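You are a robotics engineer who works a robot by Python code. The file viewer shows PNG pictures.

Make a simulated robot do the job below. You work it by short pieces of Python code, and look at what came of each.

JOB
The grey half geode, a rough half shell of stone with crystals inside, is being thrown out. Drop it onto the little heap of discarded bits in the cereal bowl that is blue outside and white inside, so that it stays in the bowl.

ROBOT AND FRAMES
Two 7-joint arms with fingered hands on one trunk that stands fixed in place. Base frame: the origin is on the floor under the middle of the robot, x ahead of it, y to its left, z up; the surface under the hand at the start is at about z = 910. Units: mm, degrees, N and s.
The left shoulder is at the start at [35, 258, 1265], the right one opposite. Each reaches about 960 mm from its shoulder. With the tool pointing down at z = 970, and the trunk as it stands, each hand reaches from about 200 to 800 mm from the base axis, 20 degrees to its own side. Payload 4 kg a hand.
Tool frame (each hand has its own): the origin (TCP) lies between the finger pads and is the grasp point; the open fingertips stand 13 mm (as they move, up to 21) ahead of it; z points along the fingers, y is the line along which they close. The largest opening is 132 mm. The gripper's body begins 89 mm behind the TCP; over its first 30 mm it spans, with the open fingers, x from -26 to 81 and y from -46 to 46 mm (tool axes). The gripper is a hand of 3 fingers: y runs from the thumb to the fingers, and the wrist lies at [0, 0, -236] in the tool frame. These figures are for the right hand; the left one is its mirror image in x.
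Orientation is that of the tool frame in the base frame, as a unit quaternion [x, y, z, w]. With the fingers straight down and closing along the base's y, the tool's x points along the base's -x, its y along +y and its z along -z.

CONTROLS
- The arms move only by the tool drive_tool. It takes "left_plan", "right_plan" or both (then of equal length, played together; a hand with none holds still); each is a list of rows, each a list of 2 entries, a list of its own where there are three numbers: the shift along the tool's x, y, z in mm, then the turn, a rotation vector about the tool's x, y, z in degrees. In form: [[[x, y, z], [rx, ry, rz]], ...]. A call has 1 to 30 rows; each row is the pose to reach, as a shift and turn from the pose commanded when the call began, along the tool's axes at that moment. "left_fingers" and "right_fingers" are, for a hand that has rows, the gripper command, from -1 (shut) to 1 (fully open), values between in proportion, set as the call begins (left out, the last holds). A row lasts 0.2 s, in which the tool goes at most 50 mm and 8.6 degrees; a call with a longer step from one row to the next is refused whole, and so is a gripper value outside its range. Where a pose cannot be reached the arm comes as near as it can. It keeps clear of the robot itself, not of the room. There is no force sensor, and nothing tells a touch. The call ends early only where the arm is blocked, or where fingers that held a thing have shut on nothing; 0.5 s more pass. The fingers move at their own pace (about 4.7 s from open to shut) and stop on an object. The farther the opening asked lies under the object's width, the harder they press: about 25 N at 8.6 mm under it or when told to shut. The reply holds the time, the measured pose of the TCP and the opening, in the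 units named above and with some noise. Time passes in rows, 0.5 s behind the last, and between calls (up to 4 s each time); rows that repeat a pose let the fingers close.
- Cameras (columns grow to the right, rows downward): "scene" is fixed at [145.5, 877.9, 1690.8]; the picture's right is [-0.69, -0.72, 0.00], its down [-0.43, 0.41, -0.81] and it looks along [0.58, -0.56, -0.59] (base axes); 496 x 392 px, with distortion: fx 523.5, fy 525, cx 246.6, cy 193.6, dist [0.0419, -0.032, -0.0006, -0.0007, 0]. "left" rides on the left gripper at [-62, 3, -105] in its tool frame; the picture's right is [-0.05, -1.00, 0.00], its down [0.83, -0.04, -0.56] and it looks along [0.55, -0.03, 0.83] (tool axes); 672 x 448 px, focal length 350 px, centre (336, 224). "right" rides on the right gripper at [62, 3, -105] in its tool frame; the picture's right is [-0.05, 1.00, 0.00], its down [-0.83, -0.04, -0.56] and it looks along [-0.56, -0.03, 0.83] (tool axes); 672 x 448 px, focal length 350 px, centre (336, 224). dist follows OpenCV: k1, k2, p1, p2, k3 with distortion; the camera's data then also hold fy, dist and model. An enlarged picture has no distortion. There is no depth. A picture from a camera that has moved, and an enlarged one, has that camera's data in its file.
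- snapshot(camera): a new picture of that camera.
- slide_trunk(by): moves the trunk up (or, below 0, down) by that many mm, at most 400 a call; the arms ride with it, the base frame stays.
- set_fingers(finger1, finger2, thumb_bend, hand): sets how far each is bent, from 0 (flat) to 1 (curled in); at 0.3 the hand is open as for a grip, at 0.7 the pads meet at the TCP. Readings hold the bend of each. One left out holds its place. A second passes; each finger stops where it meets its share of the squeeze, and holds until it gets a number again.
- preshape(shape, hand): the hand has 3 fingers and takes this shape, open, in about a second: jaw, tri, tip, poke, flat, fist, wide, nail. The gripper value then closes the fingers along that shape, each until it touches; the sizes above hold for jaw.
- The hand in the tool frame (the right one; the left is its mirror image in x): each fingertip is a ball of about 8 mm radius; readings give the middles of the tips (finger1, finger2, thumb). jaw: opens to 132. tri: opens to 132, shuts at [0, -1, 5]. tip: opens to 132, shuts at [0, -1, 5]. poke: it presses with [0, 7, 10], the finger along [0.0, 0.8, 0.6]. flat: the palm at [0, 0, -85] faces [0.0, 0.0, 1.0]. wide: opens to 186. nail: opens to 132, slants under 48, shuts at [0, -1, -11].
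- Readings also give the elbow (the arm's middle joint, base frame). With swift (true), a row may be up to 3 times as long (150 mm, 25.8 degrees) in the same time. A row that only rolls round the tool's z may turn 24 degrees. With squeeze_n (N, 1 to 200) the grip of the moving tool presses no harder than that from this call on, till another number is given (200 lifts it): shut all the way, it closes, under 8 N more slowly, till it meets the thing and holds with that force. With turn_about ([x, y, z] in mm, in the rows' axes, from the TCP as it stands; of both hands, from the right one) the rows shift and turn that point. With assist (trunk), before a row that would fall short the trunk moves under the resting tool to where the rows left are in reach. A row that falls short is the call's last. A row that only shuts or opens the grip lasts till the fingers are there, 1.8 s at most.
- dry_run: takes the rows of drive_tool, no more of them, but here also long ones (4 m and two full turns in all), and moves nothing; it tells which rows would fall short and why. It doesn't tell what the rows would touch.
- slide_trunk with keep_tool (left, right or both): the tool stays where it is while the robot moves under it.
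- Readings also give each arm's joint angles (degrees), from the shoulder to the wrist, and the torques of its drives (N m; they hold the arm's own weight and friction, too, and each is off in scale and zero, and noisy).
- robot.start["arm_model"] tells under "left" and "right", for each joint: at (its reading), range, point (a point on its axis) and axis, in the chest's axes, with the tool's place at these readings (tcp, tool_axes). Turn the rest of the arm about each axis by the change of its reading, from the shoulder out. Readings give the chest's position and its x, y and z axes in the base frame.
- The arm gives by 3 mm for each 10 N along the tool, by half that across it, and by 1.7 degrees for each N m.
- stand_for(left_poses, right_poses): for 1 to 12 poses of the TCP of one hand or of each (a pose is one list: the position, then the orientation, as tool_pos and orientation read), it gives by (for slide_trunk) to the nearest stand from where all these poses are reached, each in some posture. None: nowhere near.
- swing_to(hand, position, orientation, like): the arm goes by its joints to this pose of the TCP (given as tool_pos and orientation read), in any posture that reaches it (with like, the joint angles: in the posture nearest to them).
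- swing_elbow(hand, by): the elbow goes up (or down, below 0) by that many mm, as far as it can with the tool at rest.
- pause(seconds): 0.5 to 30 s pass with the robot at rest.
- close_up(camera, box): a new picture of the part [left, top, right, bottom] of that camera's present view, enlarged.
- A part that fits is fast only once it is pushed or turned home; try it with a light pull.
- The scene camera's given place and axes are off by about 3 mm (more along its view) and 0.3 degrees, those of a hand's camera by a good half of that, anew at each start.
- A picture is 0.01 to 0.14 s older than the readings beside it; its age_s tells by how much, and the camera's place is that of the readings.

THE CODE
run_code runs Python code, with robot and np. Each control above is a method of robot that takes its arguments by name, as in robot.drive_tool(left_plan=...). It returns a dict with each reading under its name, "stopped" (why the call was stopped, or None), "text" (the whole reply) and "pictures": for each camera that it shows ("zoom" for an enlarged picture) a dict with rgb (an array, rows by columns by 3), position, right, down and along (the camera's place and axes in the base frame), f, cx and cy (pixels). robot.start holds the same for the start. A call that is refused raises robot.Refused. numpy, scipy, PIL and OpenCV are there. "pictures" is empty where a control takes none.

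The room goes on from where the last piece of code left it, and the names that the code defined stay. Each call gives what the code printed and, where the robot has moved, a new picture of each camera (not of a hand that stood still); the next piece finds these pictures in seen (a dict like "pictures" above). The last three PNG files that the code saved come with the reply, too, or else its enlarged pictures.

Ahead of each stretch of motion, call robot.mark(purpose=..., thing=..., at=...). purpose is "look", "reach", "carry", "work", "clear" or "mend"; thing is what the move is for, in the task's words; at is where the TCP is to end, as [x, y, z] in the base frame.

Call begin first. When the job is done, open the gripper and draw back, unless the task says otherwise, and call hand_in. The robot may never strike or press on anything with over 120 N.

Request:
begin()

```text
The code runs in /workdir/runs/start0.
clock: 0.0
left_tool_pos: [330.3, 467.0, 1266.3]
left_orientation: [-0.001, 1.0, 0.0, 0.0]
left_width: 131.9
left_shape: jaw
left_bend: [0.3, 0.3, 0.3]
left_fingertips: [[-12.2, 74.1, 5.1], [12.1, 74.0, 4.8], [-0.6, -75.0, 3.4]]
left_joint angles: [34.6, 126.2, -16.8, 108.4, -54.9, 96.1, -84.7]
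left_joint torques: [4.03, 11.06, 7.39, -6.05, 1.26, 0.08, 0.0]
left_elbow: [-37.0, 540.3, 1444.5]
right_tool_pos: [482.9, 83.5, 1323.9]
right_orientation: [0.0, 1.0, -0.002, -0.001]
right_width: 131.8
right_shape: jaw
right_bend: [0.3, 0.3, 0.3]
right_fingertips: [[12.6, 74.2, 5.3], [-12.1, 74.2, 5.3], [0.0, -75.4, 3.9]]
right_joint angles: [114.5, 2.0, -68.0, 78.1, 106.9, -115.2, -6.1]
right_joint torques: [12.31, 2.62, 13.01, -0.56, -0.89, 0.45, 0.37]
right_elbow: [348.9, -241.7, 1396.0]
trunk travel left (down, up): [-294.0, 168.0]
chest position: [-2.3, 3.9, 1267.4]
chest axes: [[0.9971, -0.0002, -0.0761], [0.0, 1.0, -0.0022], [0.0761, 0.0022, 0.9971]]
at 0 s; pictures: scene, right, left
```

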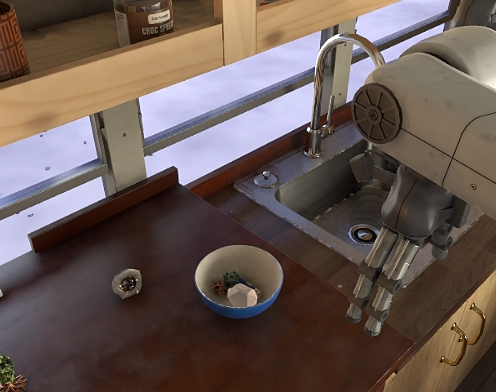

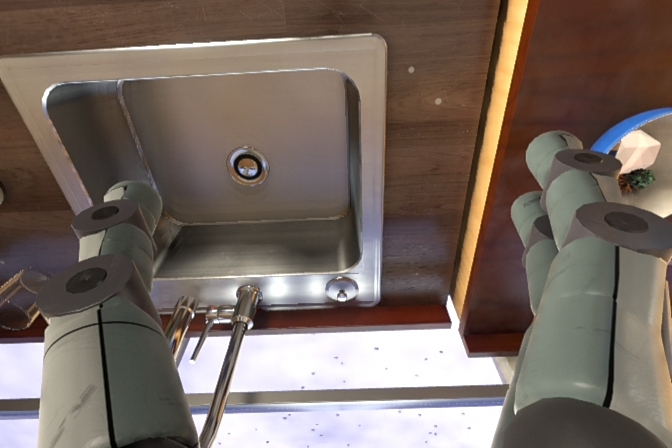

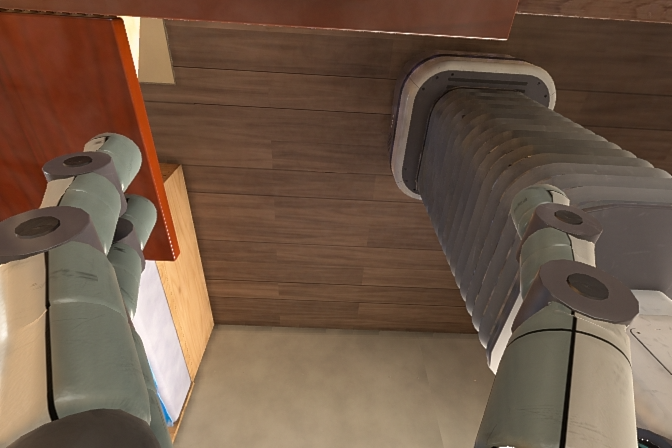

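```python
from PIL import Image
print(robot.start.keys())
for k,v in robot.start['pictures'].items():
    print(k,{a:b for a,b in v.items() if a!='rgb'})
print(robot.start['arm_model'])
z1=robot.close_up(camera='scene',box=[92,255,162,310])
z2=robot.close_up(camera='scene',box=[180,235,300,330])
for z in (z1,z2):
    print({a:b for a,b in z['pictures']['zoom'].items() if a!='rgb'}, z['pictures']['zoom']['rgb'].shape)
Image.fromarray(z1['pictures']['zoom']['rgb']).save('z1.png')
Image.fromarray(z2['pictures']['zoom']['rgb']).save('z2.png')
Image.fromarray(robot.start['pictures']['scene']['rgb']).resize((1488,1176),Image.LANCZOS).save('s.png')
```

```text
dict_keys(['stopped', 'text', 'clock', 'left_tool_pos', 'left_orientation', 'left_width', 'left_shape', 'left_bend', 'left_fingertips', 'left_joint angles', 'left_joint torques', 'left_elbow', 'right_tool_pos', 'right_orientation', 'right_width', 'right_shape', 'right_bend', 'right_fingertips', 'right_joint angles', 'right_joint torques', 'right_elbow', 'trunk travel left (down, up)', 'chest position', 'chest axes', 'pictures', 'arm_model'])
scene {'position': array([ 145.5,  877.9, 1690.8]), 'right': array([-0.6911, -0.7228,  0.    ]), 'down': array([-0.4281,  0.4093, -0.8058]), 'along': array([ 0.5824, -0.5568, -0.5923]), 'f': 523.5, 'cx': 246.6, 'cy': 193.6, 'fy': 525.0, 'dist': array([ 0.0419, -0.032 , -0.0006, -0.0007,  0.    ]), 'model': 'radial', 'age_s': 0.042}
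right {'position': array([ 423. ,   86.4, 1428.4]), 'right': array([ 5.060e-02,  9.988e-01, -5.000e-04]), 'down': array([ 0.8305, -0.0419,  0.5554]), 'along': array([ 0.5547, -0.0286, -0.8316]), 'f': 350.4, 'cx': 336.0, 'cy': 224.0, 'age_s': 0.026}
left {'position': array([ 390.6,  471.5, 1371.2]), 'right': array([ 0.0508, -0.9987,  0.0013]), 'down': array([-0.8309, -0.0416,  0.5548]), 'along': array([-0.554 , -0.0292, -0.832 ]), 'f': 350.4, 'cx': 336.0, 'cy': 224.0, 'age_s': 0.033}
{'left': {'at': [34.63, 126.23, -16.83, 108.37, -54.93, 96.1, -84.69], 'range': [[-66.0, 170.0], [-23.0, 147.0], [-147.0, 147.0], [2.0, 144.0], [-164.0, 164.0], [-115.0, 115.0], [-172.0, 172.0]], 'point': [[36.8, 181.9, 1.1], [36.8, 255.4, 1.3], [2.4, 337.5, 50.9], [-48.8, 534.3, 177.9], [66.9, 549.2, 217.8], [308.8, 461.0, 263.3], [313.1, 461.2, 208.5]], 'axis': [[0.0002, -1.0, -0.0022], [0.8215, -0.0011, 0.5703], [0.3372, -0.8055, -0.4873], [0.2024, 0.5675, -0.7981], [-0.9788, 0.0921, -0.1827], [0.0916, 0.9957, 0.0113], [-0.0779, -0.0041, 0.997]], 'slides': [False, False, False, False, False, False, False], 'tcp': [327.2, 462.0, 27.7], 'tool_axes': [[-0.997, -0.0004, -0.0779], [-0.0007, 1.0, 0.0041], [0.0779, 0.0041, -0.997]]}, 'right': {'at': [114.54, 2.03, -67.99, 78.12, 106.95, -115.18, -6.12], 'range': [[-66.0, 170.0], [-23.0, 147.0], [-147.0, 147.0], [2.0, 144.0], [-164.0, 164.0], [-115.0, 115.0], [-172.0, 172.0]], 'point': [[36.8, -187.4, 0.3], [36.8, -261.0, 0.1], [129.4, -264.7, 42.7], [341.3, -244.1, 153.1], [377.6, -144.2, 215.4], [458.1, 76.4, 330.5], [462.3, 76.6, 275.6]], 'axis': [[0.0002, -1.0, -0.0022], [0.4177, 0.0021, -0.9086], [0.908, -0.0363, 0.4173], [-0.3992, -0.3764, 0.836], [0.0629, 0.8985, 0.4345], [0.9913, -0.1065, 0.0768], [0.0776, 0.0033, -0.997]], 'slides': [False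, False, False, False, False, False, False], 'tcp': [476.4, 77.2, 94.8], 'tool_axes': [[-0.997, 0.0, -0.0776], [-0.0003, 1.0, 0.0033], [0.0776, 0.0033, -0.997]]}}
{'position': array([ 145.5,  877.9, 1690.8]), 'right': array([-0.6911, -0.7228,  0.    ]), 'down': array([-0.4281,  0.4093, -0.8058]), 'along': array([ 0.5824, -0.5568, -0.5923]), 'f': 3709.7, 'cx': 1091.9, 'cy': -432.4, 'age_s': 0.042} (388, 496, 3)
{'position': array([ 145.5,  877.9, 1690.8]), 'right': array([-0.6911, -0.7228,  0.    ]), 'down': array([-0.4281,  0.4093, -0.8058]), 'along': array([ 0.5824, -0.5568, -0.5923]), 'f': 2150.0, 'cx': 274.9, 'cy': -169.6, 'age_s': 0.042} (388, 496, 3)
at 0 s; pictures: z1.png, z2.png, s.png
```

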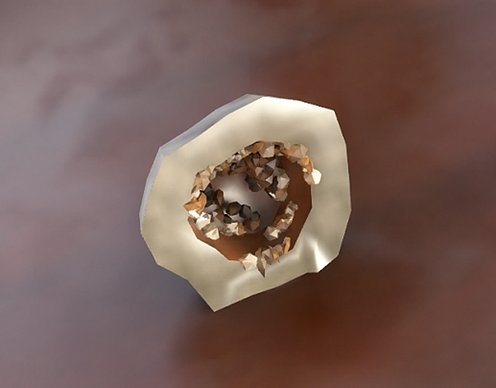

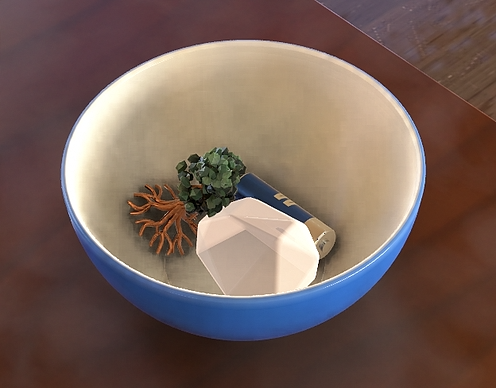

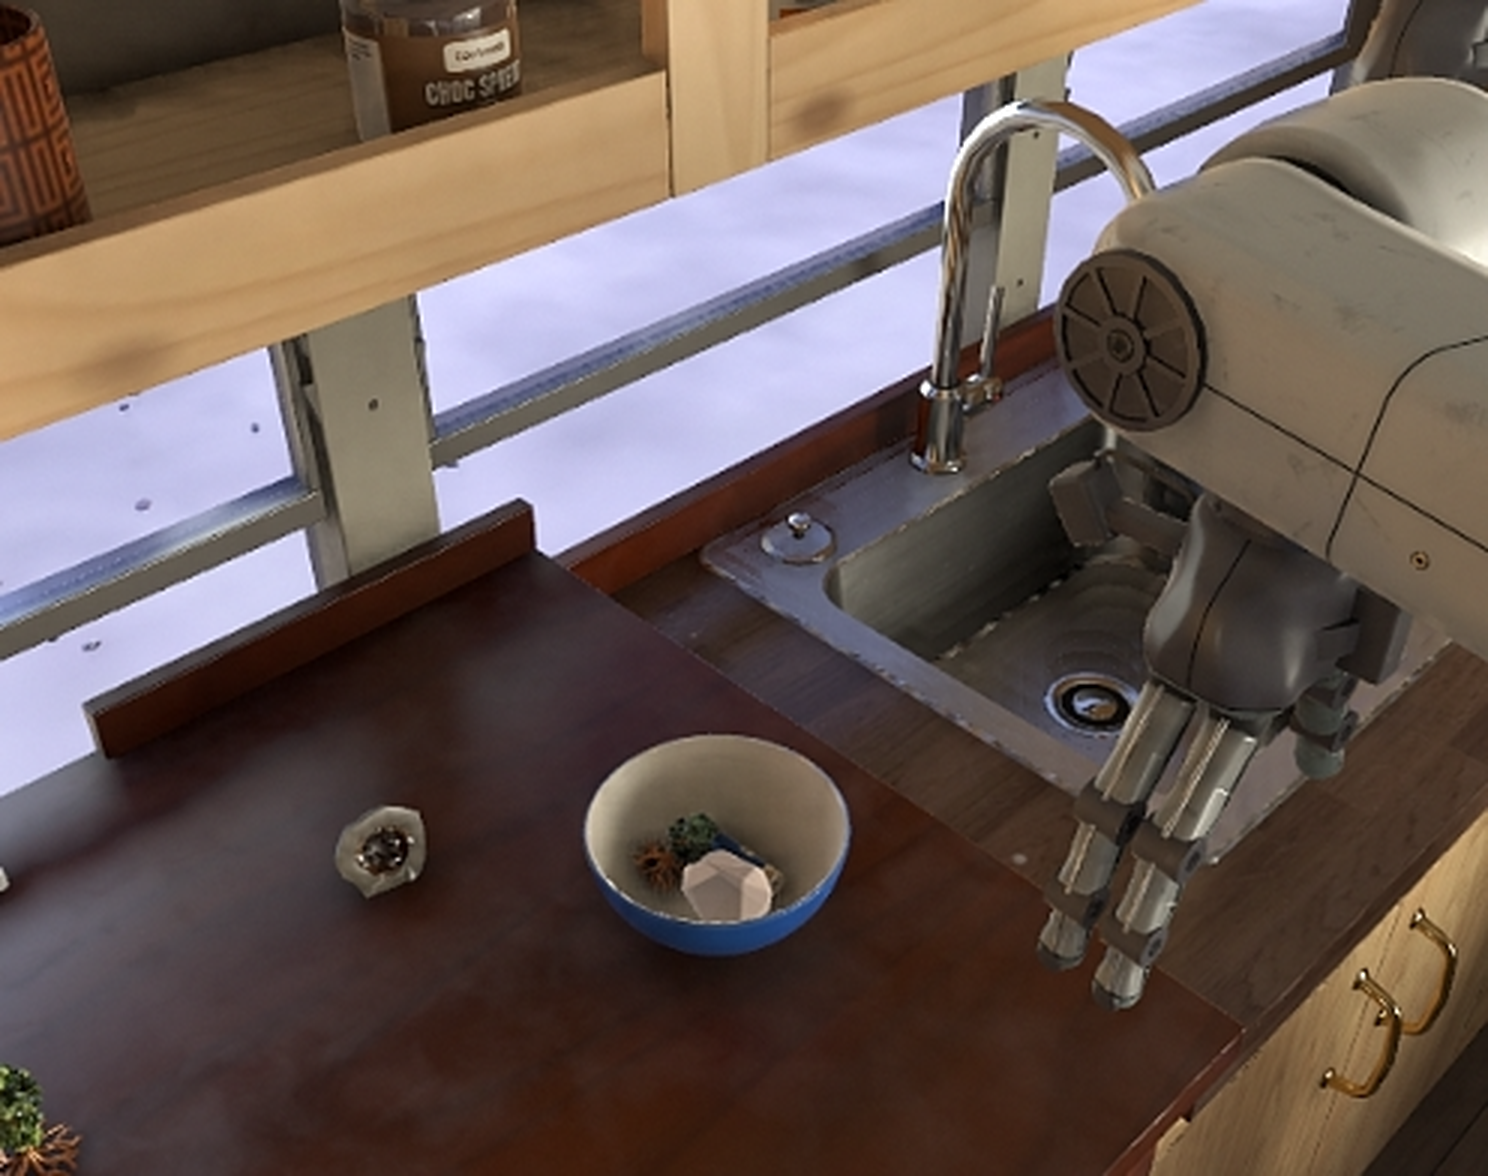

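```python
import cv2
from scipy.spatial.transform import Rotation as R
def ray(c,u,v):
    if 'dist' in c and c['dist'] is not None:
        K=np.array([[c['f'],0,c['cx']],[0,c.get('fy',c['f']),c['cy']],[0,0,1.]])
        x,y=cv2.undistortPoints(np.array([[[u,v]]],float),K,np.array(c['dist']))[0,0]
    else:
        x,y=(u-c['cx'])/c['f'],(v-c['cy'])/c['f']
    d=np.array(c['right'])*x+np.array(c['down'])*y+np.array(c['along'])
    return np.array(c['position'],float),d/np.linalg.norm(d)
def onz(c,u,v,z):
    p,d=ray(c,u,v); return p+d*(z-p[2])/d[2]
def tri(*rs):
    A=np.zeros((3,3));b=np.zeros(3)
    for p,d in rs:
        M=np.eye(3)-np.outer(d,d);A+=M;b+=M@p
    x=np.linalg.solve(A,b)
    return x,[round(float(np.linalg.norm(np.cross(x-p,d))),1) for p,d in rs]
def proj(c,P):
    q=np.array(P,float)-c['position']
    x,y,z=q@c['right'],q@c['down'],q@c['along']
    x=x/z;y=y/z
    if 'dist' in c and c['dist'] is not None:
        k1,k2,p1,p2,k3=c['dist'];r2=x*x+y*y
        s=1+k1*r2+k2*r2*r2
        x,y=x*s+2*p1*x*y+p2*(r2+2*x*x),y*s+p1*(r2+2*y*y)+2*p2*x*y
    return np.array([c['cx']+c['f']*x,c['cy']+c.get('fy',c['f'])*y]).T
S=robot.start['pictures']['scene'];R0=robot.start['pictures']['right'];L0=robot.start['pictures']['left']
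Z1=z1['pictures']['zoom'];Z2=z2['pictures']['zoom']
Z3=robot.close_up(camera='right',box=[560,95,672,220])['pictures']['zoom']
Z4=robot.close_up(camera='right',box=[420,270,560,370])['pictures']['zoom']
Z5=robot.close_up(camera='scene',box=[0,270,140,392])['pictures']['zoom']
for i,z in enumerate((Z3,Z4,Z5)):
    Image.fromarray(z['rgb']).save(f'a{i}.png'); print(z['rgb'].shape)
```

```text
(448, 672, 3)
(448, 672, 3)
(388, 496, 3)
at 0 s; pictures: a0.png, a1.png, a2.png
```

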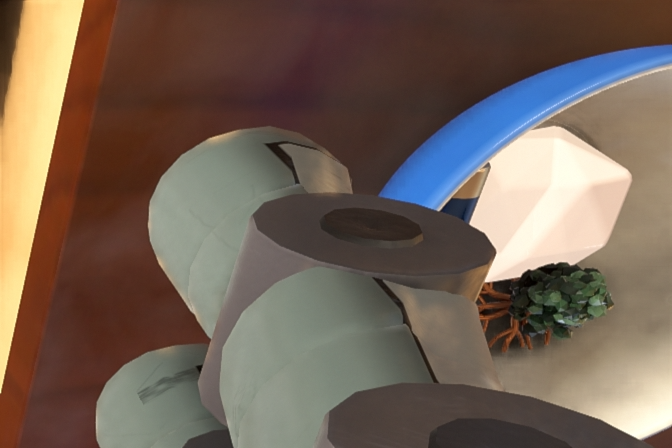

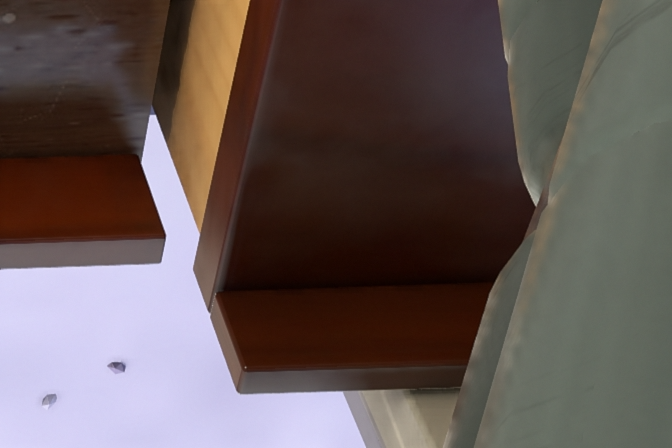

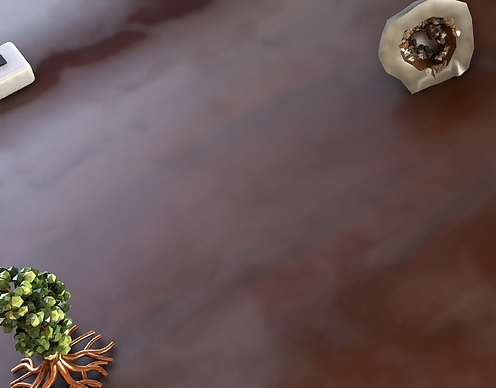

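```python
Z6=robot.close_up(camera='scene',box=[150,155,220,210])['pictures']['zoom']
Z7=robot.close_up(camera='scene',box=[370,320,450,385])['pictures']['zoom']
Z8=robot.close_up(camera='left',box=[460,0,560,66])['pictures']['zoom']
for i,z in enumerate((Z6,Z7,Z8)):
    Image.fromarray(z['rgb']).save(f'a{i}.png'); print(z['rgb'].shape)
print(tri(ray(S,537/3,550/3),ray(Z4,217,292)))
print(tri(ray(Z2,211,180),ray(Z3,562,298)))
```

```text
(388, 496, 3)
(388, 496, 3)
(448, 672, 3)
(array([979.19883727, 301.01116411, 988.27035774]), [3.4, 3.4])
(array([ 632.43434183,  452.44969762, 1035.48874172]), [3.0, 3.0])
at 0 s; pictures: a0.png, a1.png, a2.png
```

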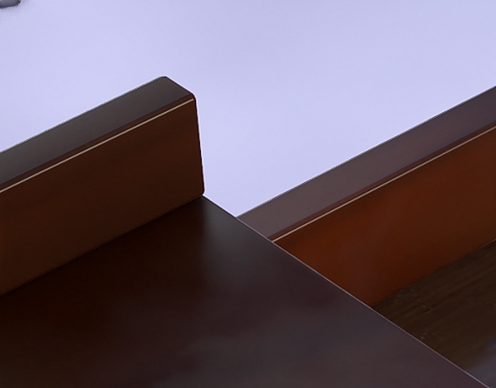

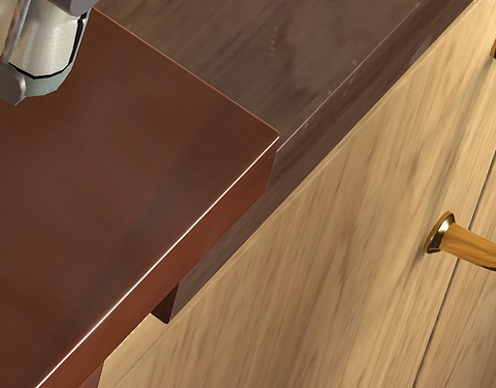

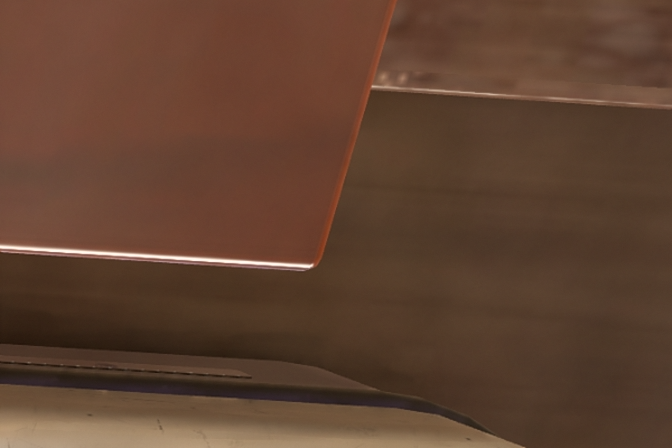

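```python
print(tri(ray(Z6,203,194),ray(Z4,217,292)))
print(tri(ray(Z6,193,97),ray(Z4,244,368)))
print(tri(ray(Z7,279,137),ray(Z8,317,265)))
for z in (985,995,1005,1015,1025):
    print(z,onz(Z1,247,203,z).round(1))
from scipy.optimize import least_squares
rim=[(62,170),(68,140),(93,99),(140,64),(190,46),(243,40),(300,46),(350,65),(395,103),(418,142),(425,177),(415,218),(380,258),(335,283),(290,295),(245,299),(190,294),(140,277),(95,245),(70,210)]
def res(p):
    return [np.linalg.norm(onz(Z2,u,v,p[2])[:2]-p[:2])-p[3] for u,v in rim]
for z in (1050,1060,1070,1080):
    s=least_squares(lambda q:res(np.array([q[0],q[1],z,q[2]])),[600,450,70]);print(z,s.x,np.std(s.fun))
    print([round(np.linalg.norm(onz(Z3,u,v,z)[:2]-s.x[:2])-s.x[2],1) for u,v in [(445,205),(490,158),(540,122),(600,90),(665,68),(660,432)]])
# outline of geode
out=[(248,95),(300,100),(335,111),(346,150),(351,210),(338,255),(318,272),(265,292),(214,311),(190,281),(157,264),(140,230),(146,180),(160,148),(200,121)]
print(np.array([onz(Z1,u,v,1015) for u,v in out]).round())
```

```text
(array([979.65682304, 300.88408268, 989.22349188]), [2.4, 2.4])
(array([ 980.23772214,  300.60998743, 1026.83559696]), [2.0, 2.0])
(array([356.31934799, 294.97787867, 976.22342442]), [3.0, 3.0])
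985 [789.6 566.6 985. ]
995 [780.5 571.  995. ]
1005 [ 771.3  575.5 1005. ]
1015 [ 762.2  579.9 1015. ]
1025 [ 753.1  584.3 1025. ]
1050 [616.44087071 445.68854878  75.14154156] 0.6857598951271655
[np.float64(-14.0), np.float64(-13.1), np.float64(-12.8), np.float64(-11.6), np.float64(-10.0), np.float64(10.4)]
1060 [609.09160582 452.43342156  73.96892074] 0.6750582737925356
[np.float64(0.1), np.float64(-1.4), np.float64(-3.8), np.float64(-6.3), np.float64(-8.9), np.float64(2.4)]
1070 [601.74234166 459.17829444  72.79629994] 0.6643566524577922
[np.float64(14.9), np.float64(11.8), np.float64(7.5), np.float64(2.3), np.float64(-3.7), np.float64(-2.3)]
1080 [594.39307714 465.92316726  71.62367913] 0.6536550311230985
[np.float64(30.1), np.float64(26.0), np.float64(20.4), np.float64(13.4), np.float64(4.9), np.float64(-2.9)]
[[ 794.  558. 1015.]
 [ 784.  550. 1015.]
 [ 774.  546. 1015.]
 [ 761.  551. 1015.]
 [ 742.  562. 1015.]
 [ 732.  573. 1015.]
 [ 731.  580. 1015.]
 [ 734.  593. 1015.]
 [ 737.  606. 1015.]
 [ 750.  604. 1015.]
 [ 760.  607. 1015.]
 [ 773.  604. 1015.]
 [ 786.  594. 1015.]
 [ 794.  585. 1015.]
 [ 795.  573. 1015.]]
at 0 s; pictures: none, as the robot has not moved
```

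```python
from scipy.spatial.transform import Slerp
Rdown=R.from_quat([0,1,0,0])
def ori(head,tilt,roll=0):
    return R.from_euler('z',head,degrees=True)*R.from_euler('y',-tilt,degrees=True)*Rdown*R.from_euler('z',roll,degrees=True)
def rel(p0,r0,p,r):
    return [[float(a) for a in r0.inv().apply(np.array(p)-p0)],[float(a) for a in (r0.inv()*r).as_rotvec(degrees=True)]]
st=robot.start
P=np.array(st['left_tool_pos']);Q=R.from_quat(st['left_orientation'])
print(ori(15,35).as_matrix().round(2))
print('tree',onz(S,15,388,985),'white',onz(S,2,295,985))
for h,t in ((15,35),(5,35),(15,25),(0,45),(-15,45)):
    o=ori(h,t);g=np.array([772,576,1007.]);pre=g-o.apply([0,0,130])
    d=robot.dry_run(left_plan=[rel(P,Q,pre,o),rel(P,Q,g,o)])
    print(h,t,pre.round(),d['text'])
```

```text
[[-0.79 -0.26  0.55]
 [-0.21  0.97  0.15]
 [-0.57 -0.   -0.82]]
tree [724.18650515 806.01264467 985.        ] white [920.90652094 741.9962916  985.        ]
15 35 [ 700.  557. 1113.] every row is in reach
left fingertips at the last pose, as now bent (base frame): [[763.0, 650.0, 1012.0], [744.0, 644.0, 998.0], [791.0, 503.0, 1006.0]]
5 35 [ 698.  570. 1113.] every row is in reach
left fingertips at the last pose, as now bent (base frame): [[776.0, 650.0, 1012.0], [757.0, 648.0, 998.0], [779.0, 500.0, 1006.0]]
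15 25 [ 719.  562. 1125.] left hand would fall short: row 2 (row 2: joint 1, 2 at its end (1 is at the shoulder); short by 14.0 mm and 0.0 degrees; another posture of the arm reaches the last pose; with assist the robot looks for a place from which the rows are in reach)
left fingertips at the last pose, as now bent (base frame): [[763.0, 650.0, 1010.0], [742.0, 644.0, 999.0], [791.0, 503.0, 1005.0]]
0 45 [ 680.  576. 1099.] every row is in reach
left fingertips at the last pose, as now bent (base frame): [[782.0, 649.0, 1014.0], [765.0, 649.0, 997.0], [773.0, 500.0, 1006.0]]
-15 45 [ 683.  600. 1099.] every row is in reach
left fingertips at the last pose, as now bent (base frame): [[801.0, 643.0, 1014.0], [784.0, 647.0, 997.0], [753.0, 502.0, 1006.0]]
at 0 s; pictures: scene
```

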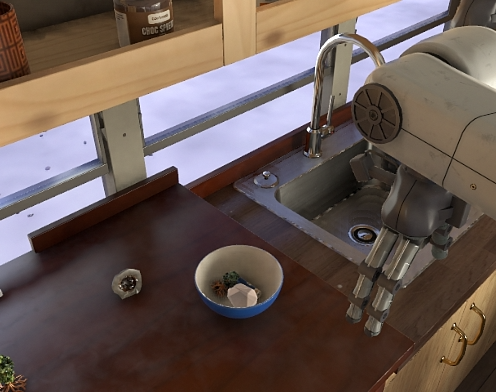

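```python
from scipy.interpolate import CubicSpline
def prof(n,a=0.3):
    t=np.linspace(0,1,1001);v=np.minimum(1,np.minimum(t,1-t)/a);s=np.cumsum(v);s/=s[-1]
    return np.interp(np.arange(1,n+1)/n,t,s)
def path(p1,r1,ctrl=None,step=42,n=None):
    pts=[P]+[np.array(c,float) for c in (ctrl or [])]+[np.array(p1,float)]
    from math import comb
    t=np.linspace(0,1,400)[:,None];m=len(pts)-1
    C=sum(comb(m,i)*t**i*(1-t)**(m-i)*pts[i] for i in range(m+1))
    L=np.r_[0,np.cumsum(np.linalg.norm(np.diff(C,axis=0),axis=1))]
    ang=np.degrees((Q.inv()*r1).magnitude())
    if n is None: n=int(np.ceil(max(L[-1]/step,ang/7.5,1)/0.7))
    sl=Slerp([0,1],R.concatenate([Q,r1]))
    return [(np.array([np.interp(s*L[-1],L,C[:,k]) for k in range(3)]),sl(min(1,s))) for s in prof(n)]
def go(poses,**kw):
    global P,Q,last
    last=robot.drive_tool(left_plan=[rel(P,Q,p,r) for p,r in poses],**kw)
    P,Q=poses[-1]
    print('stopped',last['stopped'])
    for k in ('clock','left_tool_pos','left_orientation','left_width','left_bend','left_fingertips','left_joint angles','left_joint torques','left_elbow','chest position'): print(k,last.get(k))
    print('cmd',P.round(1),Q.as_quat().round(3))
    return last
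o=ori(5,38);g=np.array([772,576,1007.]);pre=g-o.apply([0,0,125])
robot.mark(purpose='reach',thing='grey half geode',at=[float(a) for a in pre])
go(path(pre,o,ctrl=[[560,555,1235]]),left_fingers=0.45);
```

```text
stopped None
clock 4.1
left_tool_pos [694.0, 566.6, 1104.8]
left_orientation [-0.04, 0.945, 0.013, 0.323]
left_width 94.1
left_bend [0.41, 0.41, 0.42]
left_fingertips [[-12.6, 55.9, 4.7], [11.6, 56.1, 5.9], [1.0, -56.9, 3.5]]
left_joint angles [-36.9, 122.0, 17.0, 71.3, -54.2, 35.0, -94.6]
left_joint torques [12.92, 11.18, 7.6, -5.96, 1.14, -0.54, 0.01]
left_elbow [182.0, 542.8, 1386.0]
chest position [-0.9, 4.0, 1267.1]
cmd [ 695.3  569.3 1105.5] [-0.041  0.945  0.014  0.325]
at 4 s; pictures: scene, left
```

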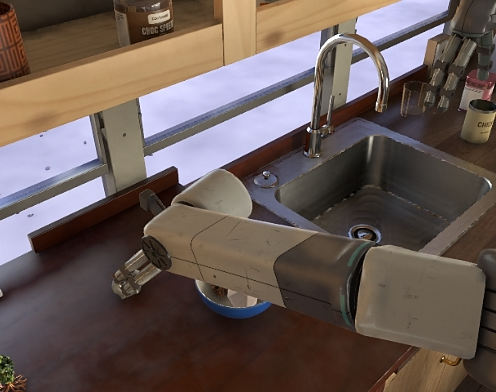

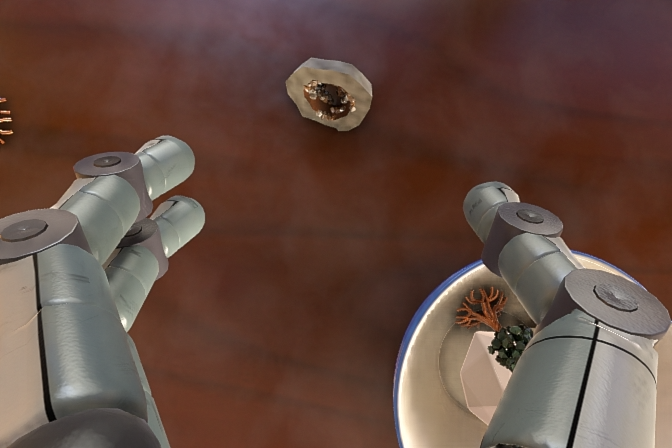

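```python
L1=seen['left']
Z9=robot.close_up(camera='left',box=[264,50,396,138])['pictures']['zoom']
Z10=robot.close_up(camera='left',box=[372,240,672,448])['pictures']['zoom']
Image.fromarray(Z9['rgb']).resize((1344,896),Image.LANCZOS).save('a0.png')
Image.fromarray(Z1['rgb']).resize((1488,1164),Image.LANCZOS).save('a1.png')
Image.fromarray(Z10['rgb']).save('a2.png')
print({a:b for a,b in Z9.items() if a!='rgb'})
print({a:b for a,b in L1.items() if a!='rgb'})
```

```text
{'position': array([ 677.5,  567. , 1227.6]), 'right': array([ 0.1237, -0.9918,  0.0345]), 'down': array([-0.9895, -0.1259, -0.071 ]), 'along': array([ 0.0747, -0.0253, -0.9969]), 'f': 1783.9, 'cx': 366.5, 'cy': 885.8, 'age_s': 0.041}
{'position': array([ 677.5,  567. , 1227.6]), 'right': array([ 0.1237, -0.9918,  0.0345]), 'down': array([-0.9895, -0.1259, -0.071 ]), 'along': array([ 0.0747, -0.0253, -0.9969]), 'f': 350.4, 'cx': 336.0, 'cy': 224.0, 'age_s': 0.041}
at 4 s; pictures: a0.png, a1.png, a2.png
```

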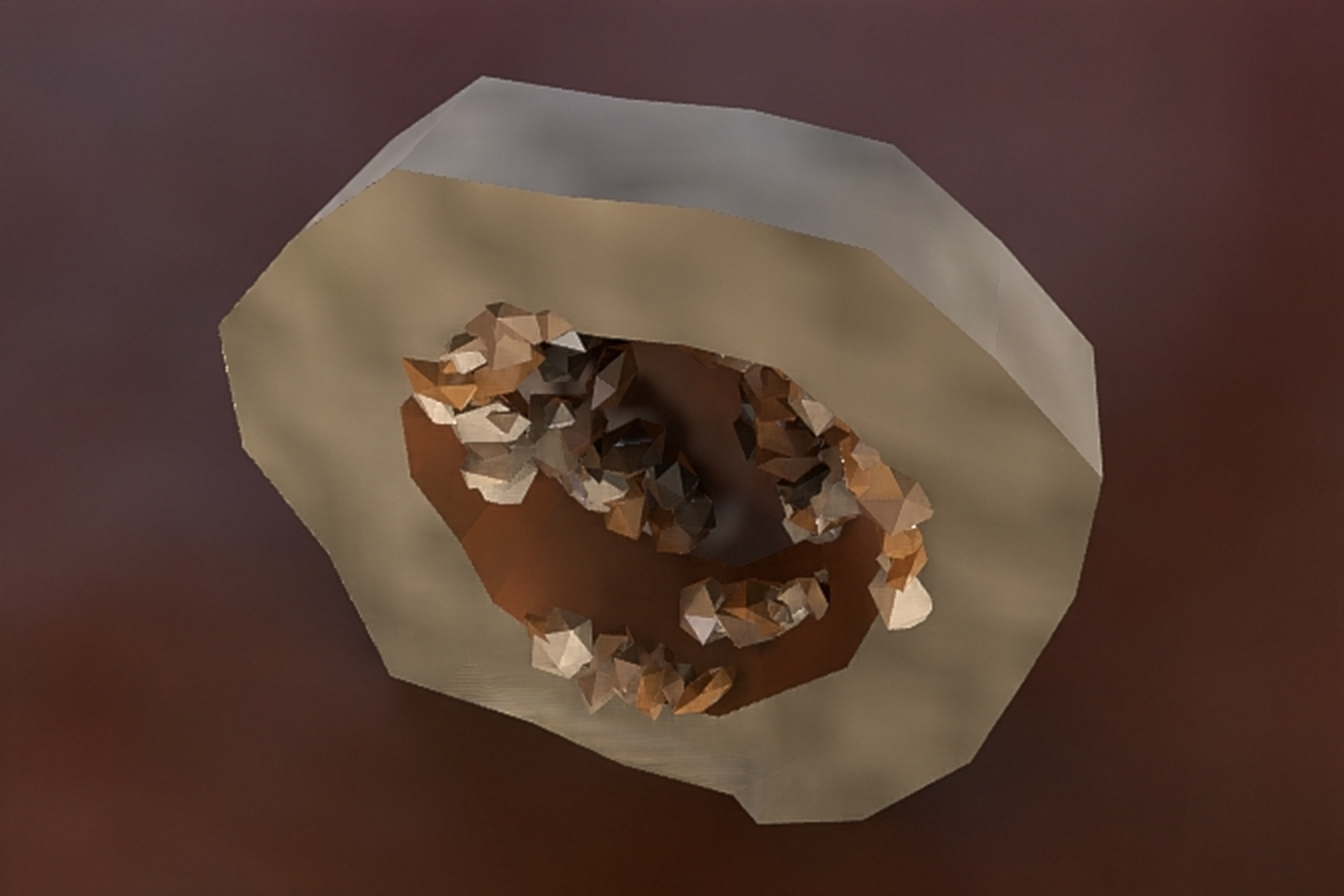

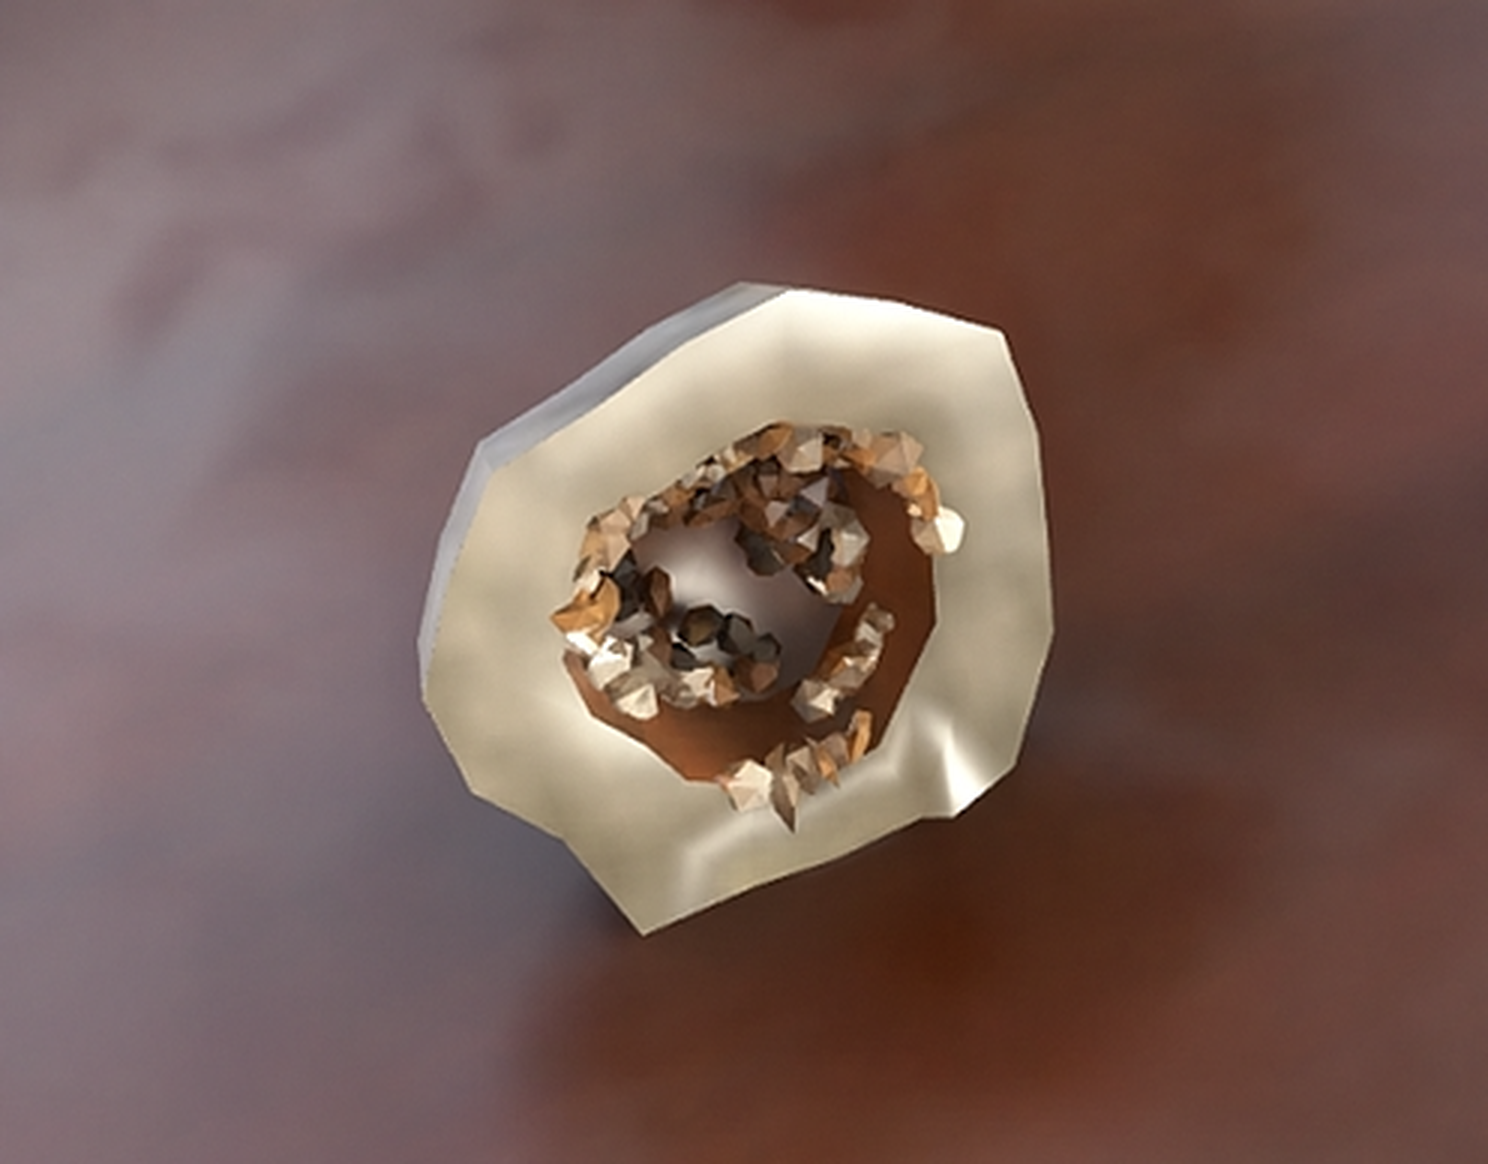

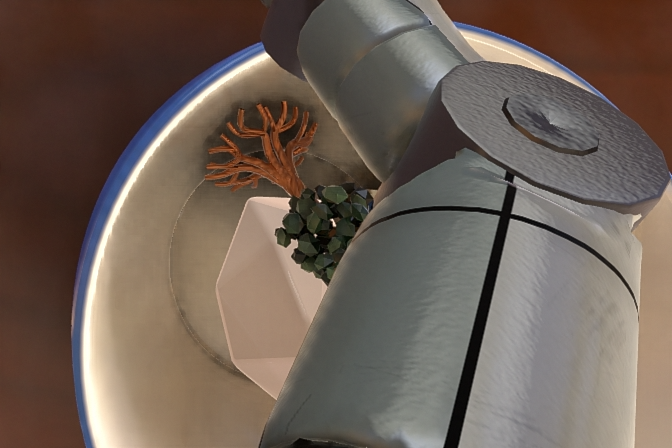

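```python
pairs={'A':((397,168),(493,473)),'B':((868,249),(790,291)),'C':((1102,478),(1002,331)),'D':((1075,597),(1037,432)),'E':((972,762),(1053,632)),'F':((864,820),(1016,765)),'G':((758,824),(953,817)),'H':((391,676),(643,936)),'I':((328,552),(562,837)),'J':((243,447),(472,792)),'K':((220,327),(424,700)),'a':((484,76),(480,441)),'b':((893,146),(742,283))}
V={}
for k,(a,b) in pairs.items():
    x,e=tri(ray(Z9,a[0]/2,a[1]/2),ray(Z1,b[0]/3,b[1]/3));V[k]=x;print(k,x.round(1),e)
F=np.array([V[k] for k in 'ABCDEFGHIJK']);c=F.mean(0);n=np.linalg.svd(F-c)[2][2];print(c,n)
rim2=[(84,447),(72,380),(72,320),(84,240),(118,160),(165,104),(215,64),(260,43),(460,22),(520,42),(570,72)]
rim3=[(438,203),(487,152),(535,117),(600,85),(665,63),(660,437)]
def res(p):
    return [np.linalg.norm(onz(c_,u,v,p[2])[:2]-p[:2])-p[3] for c_,rr in ((Z2,rim),(Z10,rim2)) for u,v in rr]
s=least_squares(res,[607,455,1063,74]);print(s.x,np.round(s.fun,1))
print('crown',tri(ray(Z2,211,180),ray(Z10,325,228),ray(Z3,562,298)))
print('root',tri(ray(Z2,178,212),ray(Z10,278,170)))
```

```text
A [ 781.3  591.8 1026.4] [1.9, 1.9]
B [ 778.6  564.  1030. ] [1.8, 1.8]
C [ 773.   548.1 1018.1] [1.6, 1.6]
D [ 769.6  548.1 1008.4] [1.5, 1.5]
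E [764.8 552.2 990.6] [1.5, 1.5]
F [763.4 558.7 980. ] [1.6, 1.6]
G [761.9 566.1 980.3] [1.6, 1.6]
H [768.4 593.  981.2] [1.8, 1.8]
I [771.4 596.9 994. ] [1.8, 1.8]
J [ 774.6  602.4 1001.1] [1.8, 1.8]
K [ 777.9  603.4 1010.4] [1.9, 1.9]
a [ 790.5  588.1 1020.9] [1.9, 1.9]
b [ 788.4  563.3 1023.6] [1.8, 1.8]
[ 771.34696154  574.96862253 1001.86273527] [-0.94734333  0.12790063  0.29356777]
[ 616.79586092  446.92956705 1050.22144934   75.85179173] [-1.7 -1.8 -1.4 -0.8 -0.3 -0.1  0.3 -0.  -1.2 -0.6  0.7  1.6  1.   0.1
 -1.1 -1.8 -1.9 -2.1 -2.2 -1.8  2.   1.7  1.5  2.1  2.5  1.8  1.4  0.4
  0.6  0.8  0.5]
crown (array([ 634.88029855,  454.2301316 , 1032.27248529]), [4.9, 3.3, 2.9])
root (array([ 646.50801005,  457.31927205, 1005.40278212]), [0.3, 0.3])
at 4 s; pictures: none, as the robot has not moved
```

```python
VH={}
for k,(a,b) in pairs.items():
    p,d=ray(Z9,a[0]/2,a[1]/2);VH[k]=p+d*((V[k]-p)@d)
print({k:v.round(1).tolist() for k,v in VH.items()})
for i in range(4):
    sn=robot.snapshot(camera='left');print(sn.get('left_tool_pos'),sn.get('left_orientation'),sn['pictures']['left']['position'],sn['pictures']['left']['along'])
mid=(VH['D']+(VH['K']+VH['J'])/2)/2
og=ori(-8,54)
tipc=mid-6.5*n
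g=tipc-og.apply([0,0,4.5])
print(mid,tipc,g)
for k in VH: print(k,og.inv().apply(VH[k]-g).round(1))
ob=ori(-8,12)
d=robot.dry_run(left_plan=[rel(P,Q,g-og.apply([0,0,50]),og),rel(P,Q,g,og),rel(P,Q,g+[-15,0,70],og),rel(P,Q,[620,452,1115],ob),rel(P,Q,[620,452,1060],ob)]);print(d['text'])
```

```text
{'A': [782.6, 592.8, 1027.2], 'B': [779.8, 565.1, 1030.7], 'C': [774.0, 549.2, 1018.4], 'D': [770.5, 549.2, 1008.7], 'E': [765.7, 553.4, 990.9], 'F': [764.4, 559.9, 980.4], 'G': [763.0, 567.3, 980.6], 'H': [769.6, 594.2, 981.8], 'I': [772.7, 598.1, 994.7], 'J': [775.9, 603.5, 1001.9], 'K': [779.2, 604.4, 1011.2], 'a': [791.9, 589.1, 1021.7], 'b': [789.6, 564.4, 1024.3]}
None None [ 677.5  567.  1227.6] [ 0.0747 -0.0253 -0.9969]
None None [ 677.5  567.  1227.6] [ 0.0747 -0.0253 -0.9969]
None None [ 677.5  567.  1227.6] [ 0.0747 -0.0253 -0.9969]
None None [ 677.5  567.  1227.6] [ 0.0747 -0.0253 -0.9969]
[ 774.0554596   576.57253357 1007.60016813] [ 780.21319127  575.74117947 1005.69197764] [ 776.60804464  576.24784979 1008.33701127]
A [-17.4  17.2  -8.2]
B [-20.9 -10.5  -9.3]
C [ -8.8 -27.1  -5. ]
D [  1.1 -27.6  -2. ]
E [ 18.6 -24.2   4.1]
F [ 28.4 -17.9   8.5]
G [ 29.6 -10.8   6.3]
H [27.  16.9  8. ]
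I [15.2 21.1  2.4]
J [ 7.9 26.9  0.2]
K [-1.6 28.3 -2.8]
a [-18.6  14.9   2.9]
b [-21.5  -9.9   2.4]
left hand would fall short: row 2 (row 2: joint 1, 7 at its end (1 is at the shoulder); short by 18.0 mm and 0.0 degrees; another posture of the arm reaches the last pose; with assist the robot looks for a place from which the rows are in reach)
left fingertips at the last pose, as now bent (base frame): [[638.0, 505.0, 1059.0], [615.0, 508.0, 1054.0], [611.0, 394.0, 1058.0]]
at 4 s; pictures: scene
```

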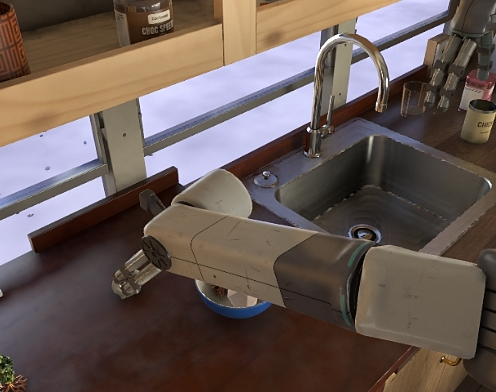

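```python
P=np.array(last['left_tool_pos']);Q=R.from_quat(last['left_orientation'])
for h,t in ((-8,54),(-8,50),(-8,46),(-8,42),(-2,54),(-2,50),(-2,46),(-14,54),(-14,48),(-8,60)):
    og=ori(h,t);g=tipc-og.apply([0,0,4.5])
    ps=path(g,og,ctrl=[g-og.apply([0,0,75])],step=22)
    d=robot.dry_run(left_plan=[rel(P,Q,p,r) for p,r in ps]);print(h,t,len(ps),d['text'].split('\n')[0])
print(d.keys())
am=robot.start['arm_model']['left']
def fk(q,rd):
    T=R.identity();t=np.zeros(3);pts=[]
    for i in range(7):
        p=np.array(am['point'][i]);a=np.array(am['axis'][i]);pts.append(T.apply(p)+t)
        r=R.from_rotvec(a/np.linalg.norm(a)*np.radians(q[i]-am['at'][i]))
        t=T.apply(p-r.apply(p))+t;T=T*r
    C=np.array(rd['chest axes']).T;c0=np.array(rd['chest position'])
    return c0+C@(T.apply(am['tcp'])+t),R.from_matrix(C@T.as_matrix()@np.array(am['tool_axes']).T),[c0+C@p for p in pts]
a,b,pts=fk(last['left_joint angles'],last);print(a,b.as_quat(),np.round(pts))
```

```text
-8 54 9 left hand would fall short: row 8, 9 (row 8: joint 1, 7 at its end (1 is at the shoulder); short by 7.0 mm and 1.0 degrees; another posture of the arm reaches the last pose; with assist the robot looks for a place from which the rows are in reach)
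-8 50 9 every row is in reach
-8 46 9 every row is in reach
-8 42 9 every row is in reach
-2 54 9 left hand would fall short: row 9 (row 9: joint 1, 7 at its end (1 is at the shoulder); short by 5.0 mm and 1.0 degrees; another posture of the arm reaches the last pose; with assist the robot looks for a place from which the rows are in reach)
-2 50 9 every row is in reach
-2 46 9 every row is in reach
-14 54 9 left hand would fall short: row 7, 8, 9 (row 7: joint 1, 7 at its end (1 is at the shoulder); short by 3.0 mm and 1.0 degrees; another posture of the arm reaches the last pose; with assist the robot looks for a place from which the rows are in reach)
-14 48 9 left hand would fall short: row 9 (row 9: joint 1, 7 at its end (1 is at the shoulder); short by 5.0 mm and 1.0 degrees; another posture of the arm reaches the last pose; with assist the robot looks for a place from which the rows are in reach)
-8 60 9 left hand would fall short: row 7, 8, 9 (row 7: joint 1, 7 at its end (1 is at the shoulder); short by 11.0 mm and 2.0 degrees; another posture of the arm reaches the last pose; with assist the robot looks for a place from which the rows are in reach)
dict_keys(['stopped', 'text', 'left hand would fall short', 'left fingertips at the last pose, as now bent (base frame)', 'pictures'])
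[ 691.39370559  563.92197085 1110.71920656] [-0.03885383  0.94456989  0.01401077  0.32570202] [[  36.  186. 1265.]
 [  36.  259. 1265.]
 [  71.  346. 1306.]
 [ 182.  543. 1386.]
 [ 297.  584. 1368.]
 [ 546.  552. 1297.]
 [ 580.  554. 1254.]]
at 4 s; pictures: scene
```

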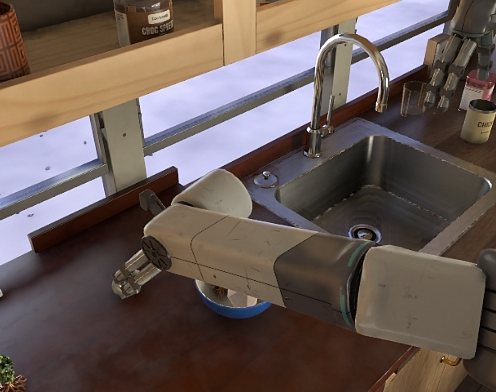

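```python
og=ori(-6,47);g=tipc-og.apply([0,0,4.5])
ps=path(g,og,ctrl=[g-og.apply([0,0,75])],step=24)
d=robot.dry_run(left_plan=[rel(P,Q,p,r) for p,r in ps]);print(d['text'])
assert 'every row' in d['text']
robot.mark(purpose='reach',thing='grey half geode',at=[float(a) for a in g])
go(ps,left_fingers=0.25);
```

```text
every row is in reach
left fingertips at the last pose, as now bent (base frame): [[794.0, 632.0, 1017.0], [778.0, 634.0, 1000.0], [774.0, 521.0, 1009.0]]
stopped None
clock 6.2
left_tool_pos [774.4, 578.8, 1012.5]
left_orientation [0.049, 0.915, -0.019, 0.399]
left_width 81.1
left_bend [0.45, 0.45, 0.45]
left_fingertips [[-11.8, 48.2, 5.5], [12.0, 48.7, 5.3], [0.2, -49.3, 4.2]]
left_joint angles [-65.2, 128.7, 21.2, 57.8, 7.7, 19.4, -156.1]
left_joint torques [15.4, 5.04, 6.02, -7.56, 0.88, -0.27, 0.04]
left_elbow [253.3, 514.3, 1315.3]
chest position [-0.9, 2.7, 1266.6]
cmd [ 776.9  576.1 1008.8] [ 0.048  0.916 -0.021  0.398]
at 6 s; pictures: scene, left
```

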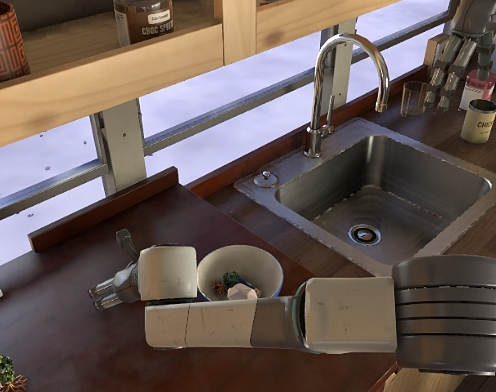

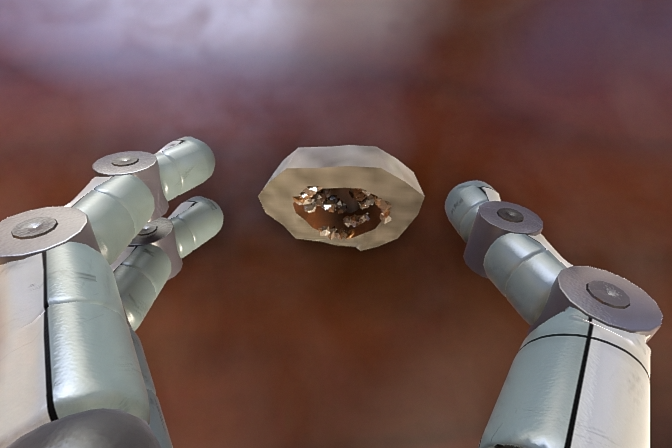

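```python
L2=seen['left'];print(L2['position'],L2['along'],last['pictures'].get('left',{}).get('position'))
Z11=robot.close_up(camera='left',box=[245,135,437,263])['pictures']['zoom'];print(Z11['position'])
im=np.array(Image.fromarray(Z11['rgb']).resize((1344,896),Image.LANCZOS))
for k,v in VH.items():
    u=(proj(Z11,v)*2).astype(int);cv2.circle(im,tuple(map(int,u)),4,(0,255,0),-1);cv2.putText(im,k,(int(u[0])+6,int(u[1])),0,0.8,(0,255,0),2)
Image.fromarray(im).save('a0.png')
```

```text
[ 740.1  585.  1130. ] [ 0.2279 -0.0487 -0.9725] None
[ 740.1  585.  1130. ]
at 6 s; pictures: a0.png
```

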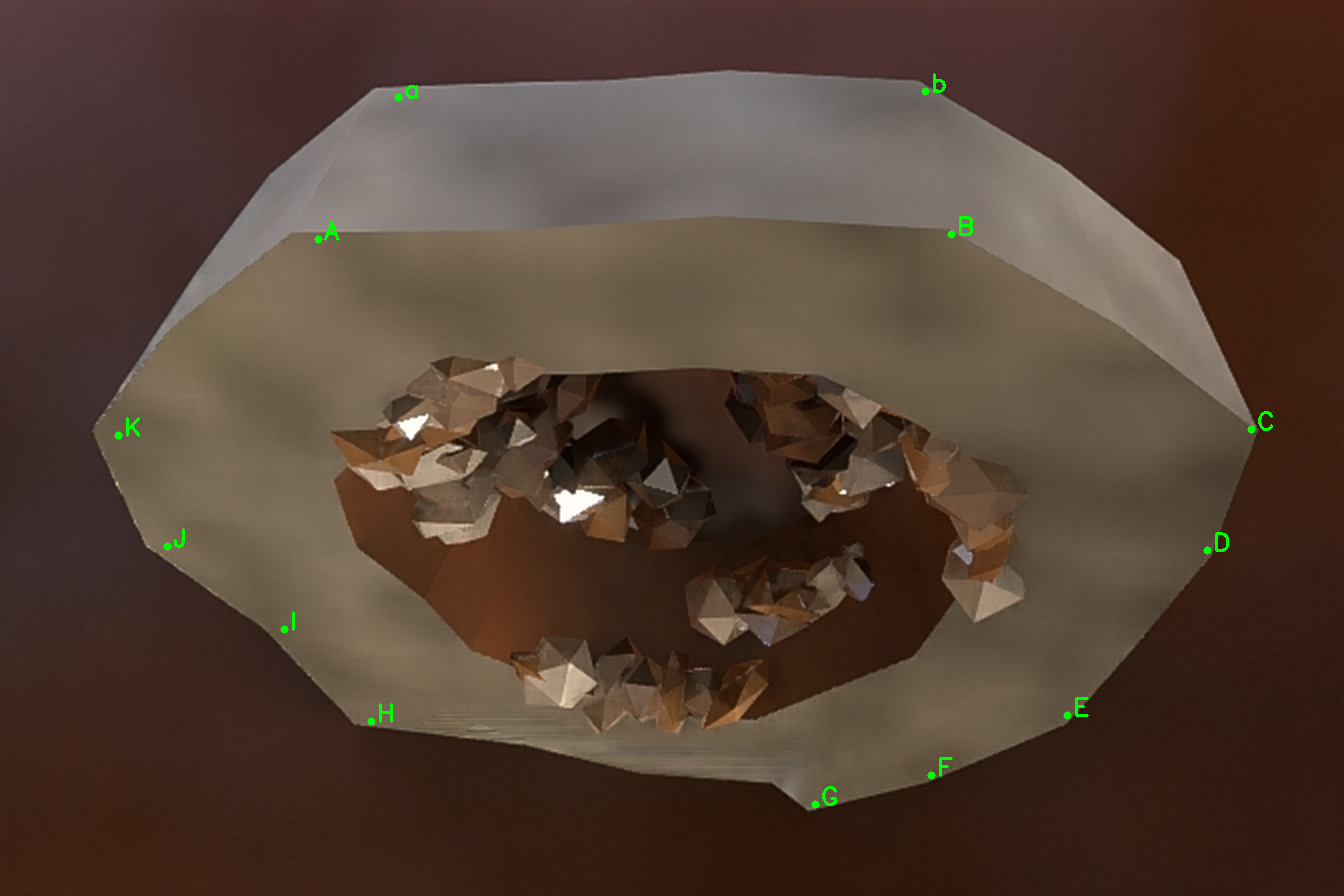

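```python
g2=P+np.array([2,-2,-1.5])
d=robot.dry_run(left_plan=[rel(P,Q,g2,Q)]);print(d['text'])
if 'every row' not in d['text']: g2=P.copy()
robot.mark(purpose='reach',thing='grey half geode',at=[float(a) for a in g2])
go([(g2,Q)]*6,left_fingers=-1,squeeze_n=15);
```

```text
every row is in reach
left fingertips at the last pose, as now bent (base frame): [[795.0, 623.0, 1016.0], [779.0, 625.0, 998.0], [776.0, 526.0, 1008.0]]
stopped None
clock 7.9
left_tool_pos [777.3, 576.7, 1011.3]
left_orientation [0.049, 0.915, -0.019, 0.4]
left_width 44.1
left_bend [0.58, 0.57, 0.56]
left_fingertips [[-11.7, 28.4, 5.1], [12.0, 27.7, 5.0], [-0.7, -32.6, 4.0]]
left_joint angles [-65.9, 129.1, 21.6, 57.3, 7.9, 19.3, -156.0]
left_joint torques [15.18, 5.26, 5.92, -7.89, 1.01, -0.13, -0.03]
left_elbow [252.6, 513.7, 1315.8]
chest position [-0.7, 2.8, 1266.6]
cmd [ 778.9  574.1 1007.3] [ 0.048  0.916 -0.021  0.398]
at 8 s; pictures: scene, left
```

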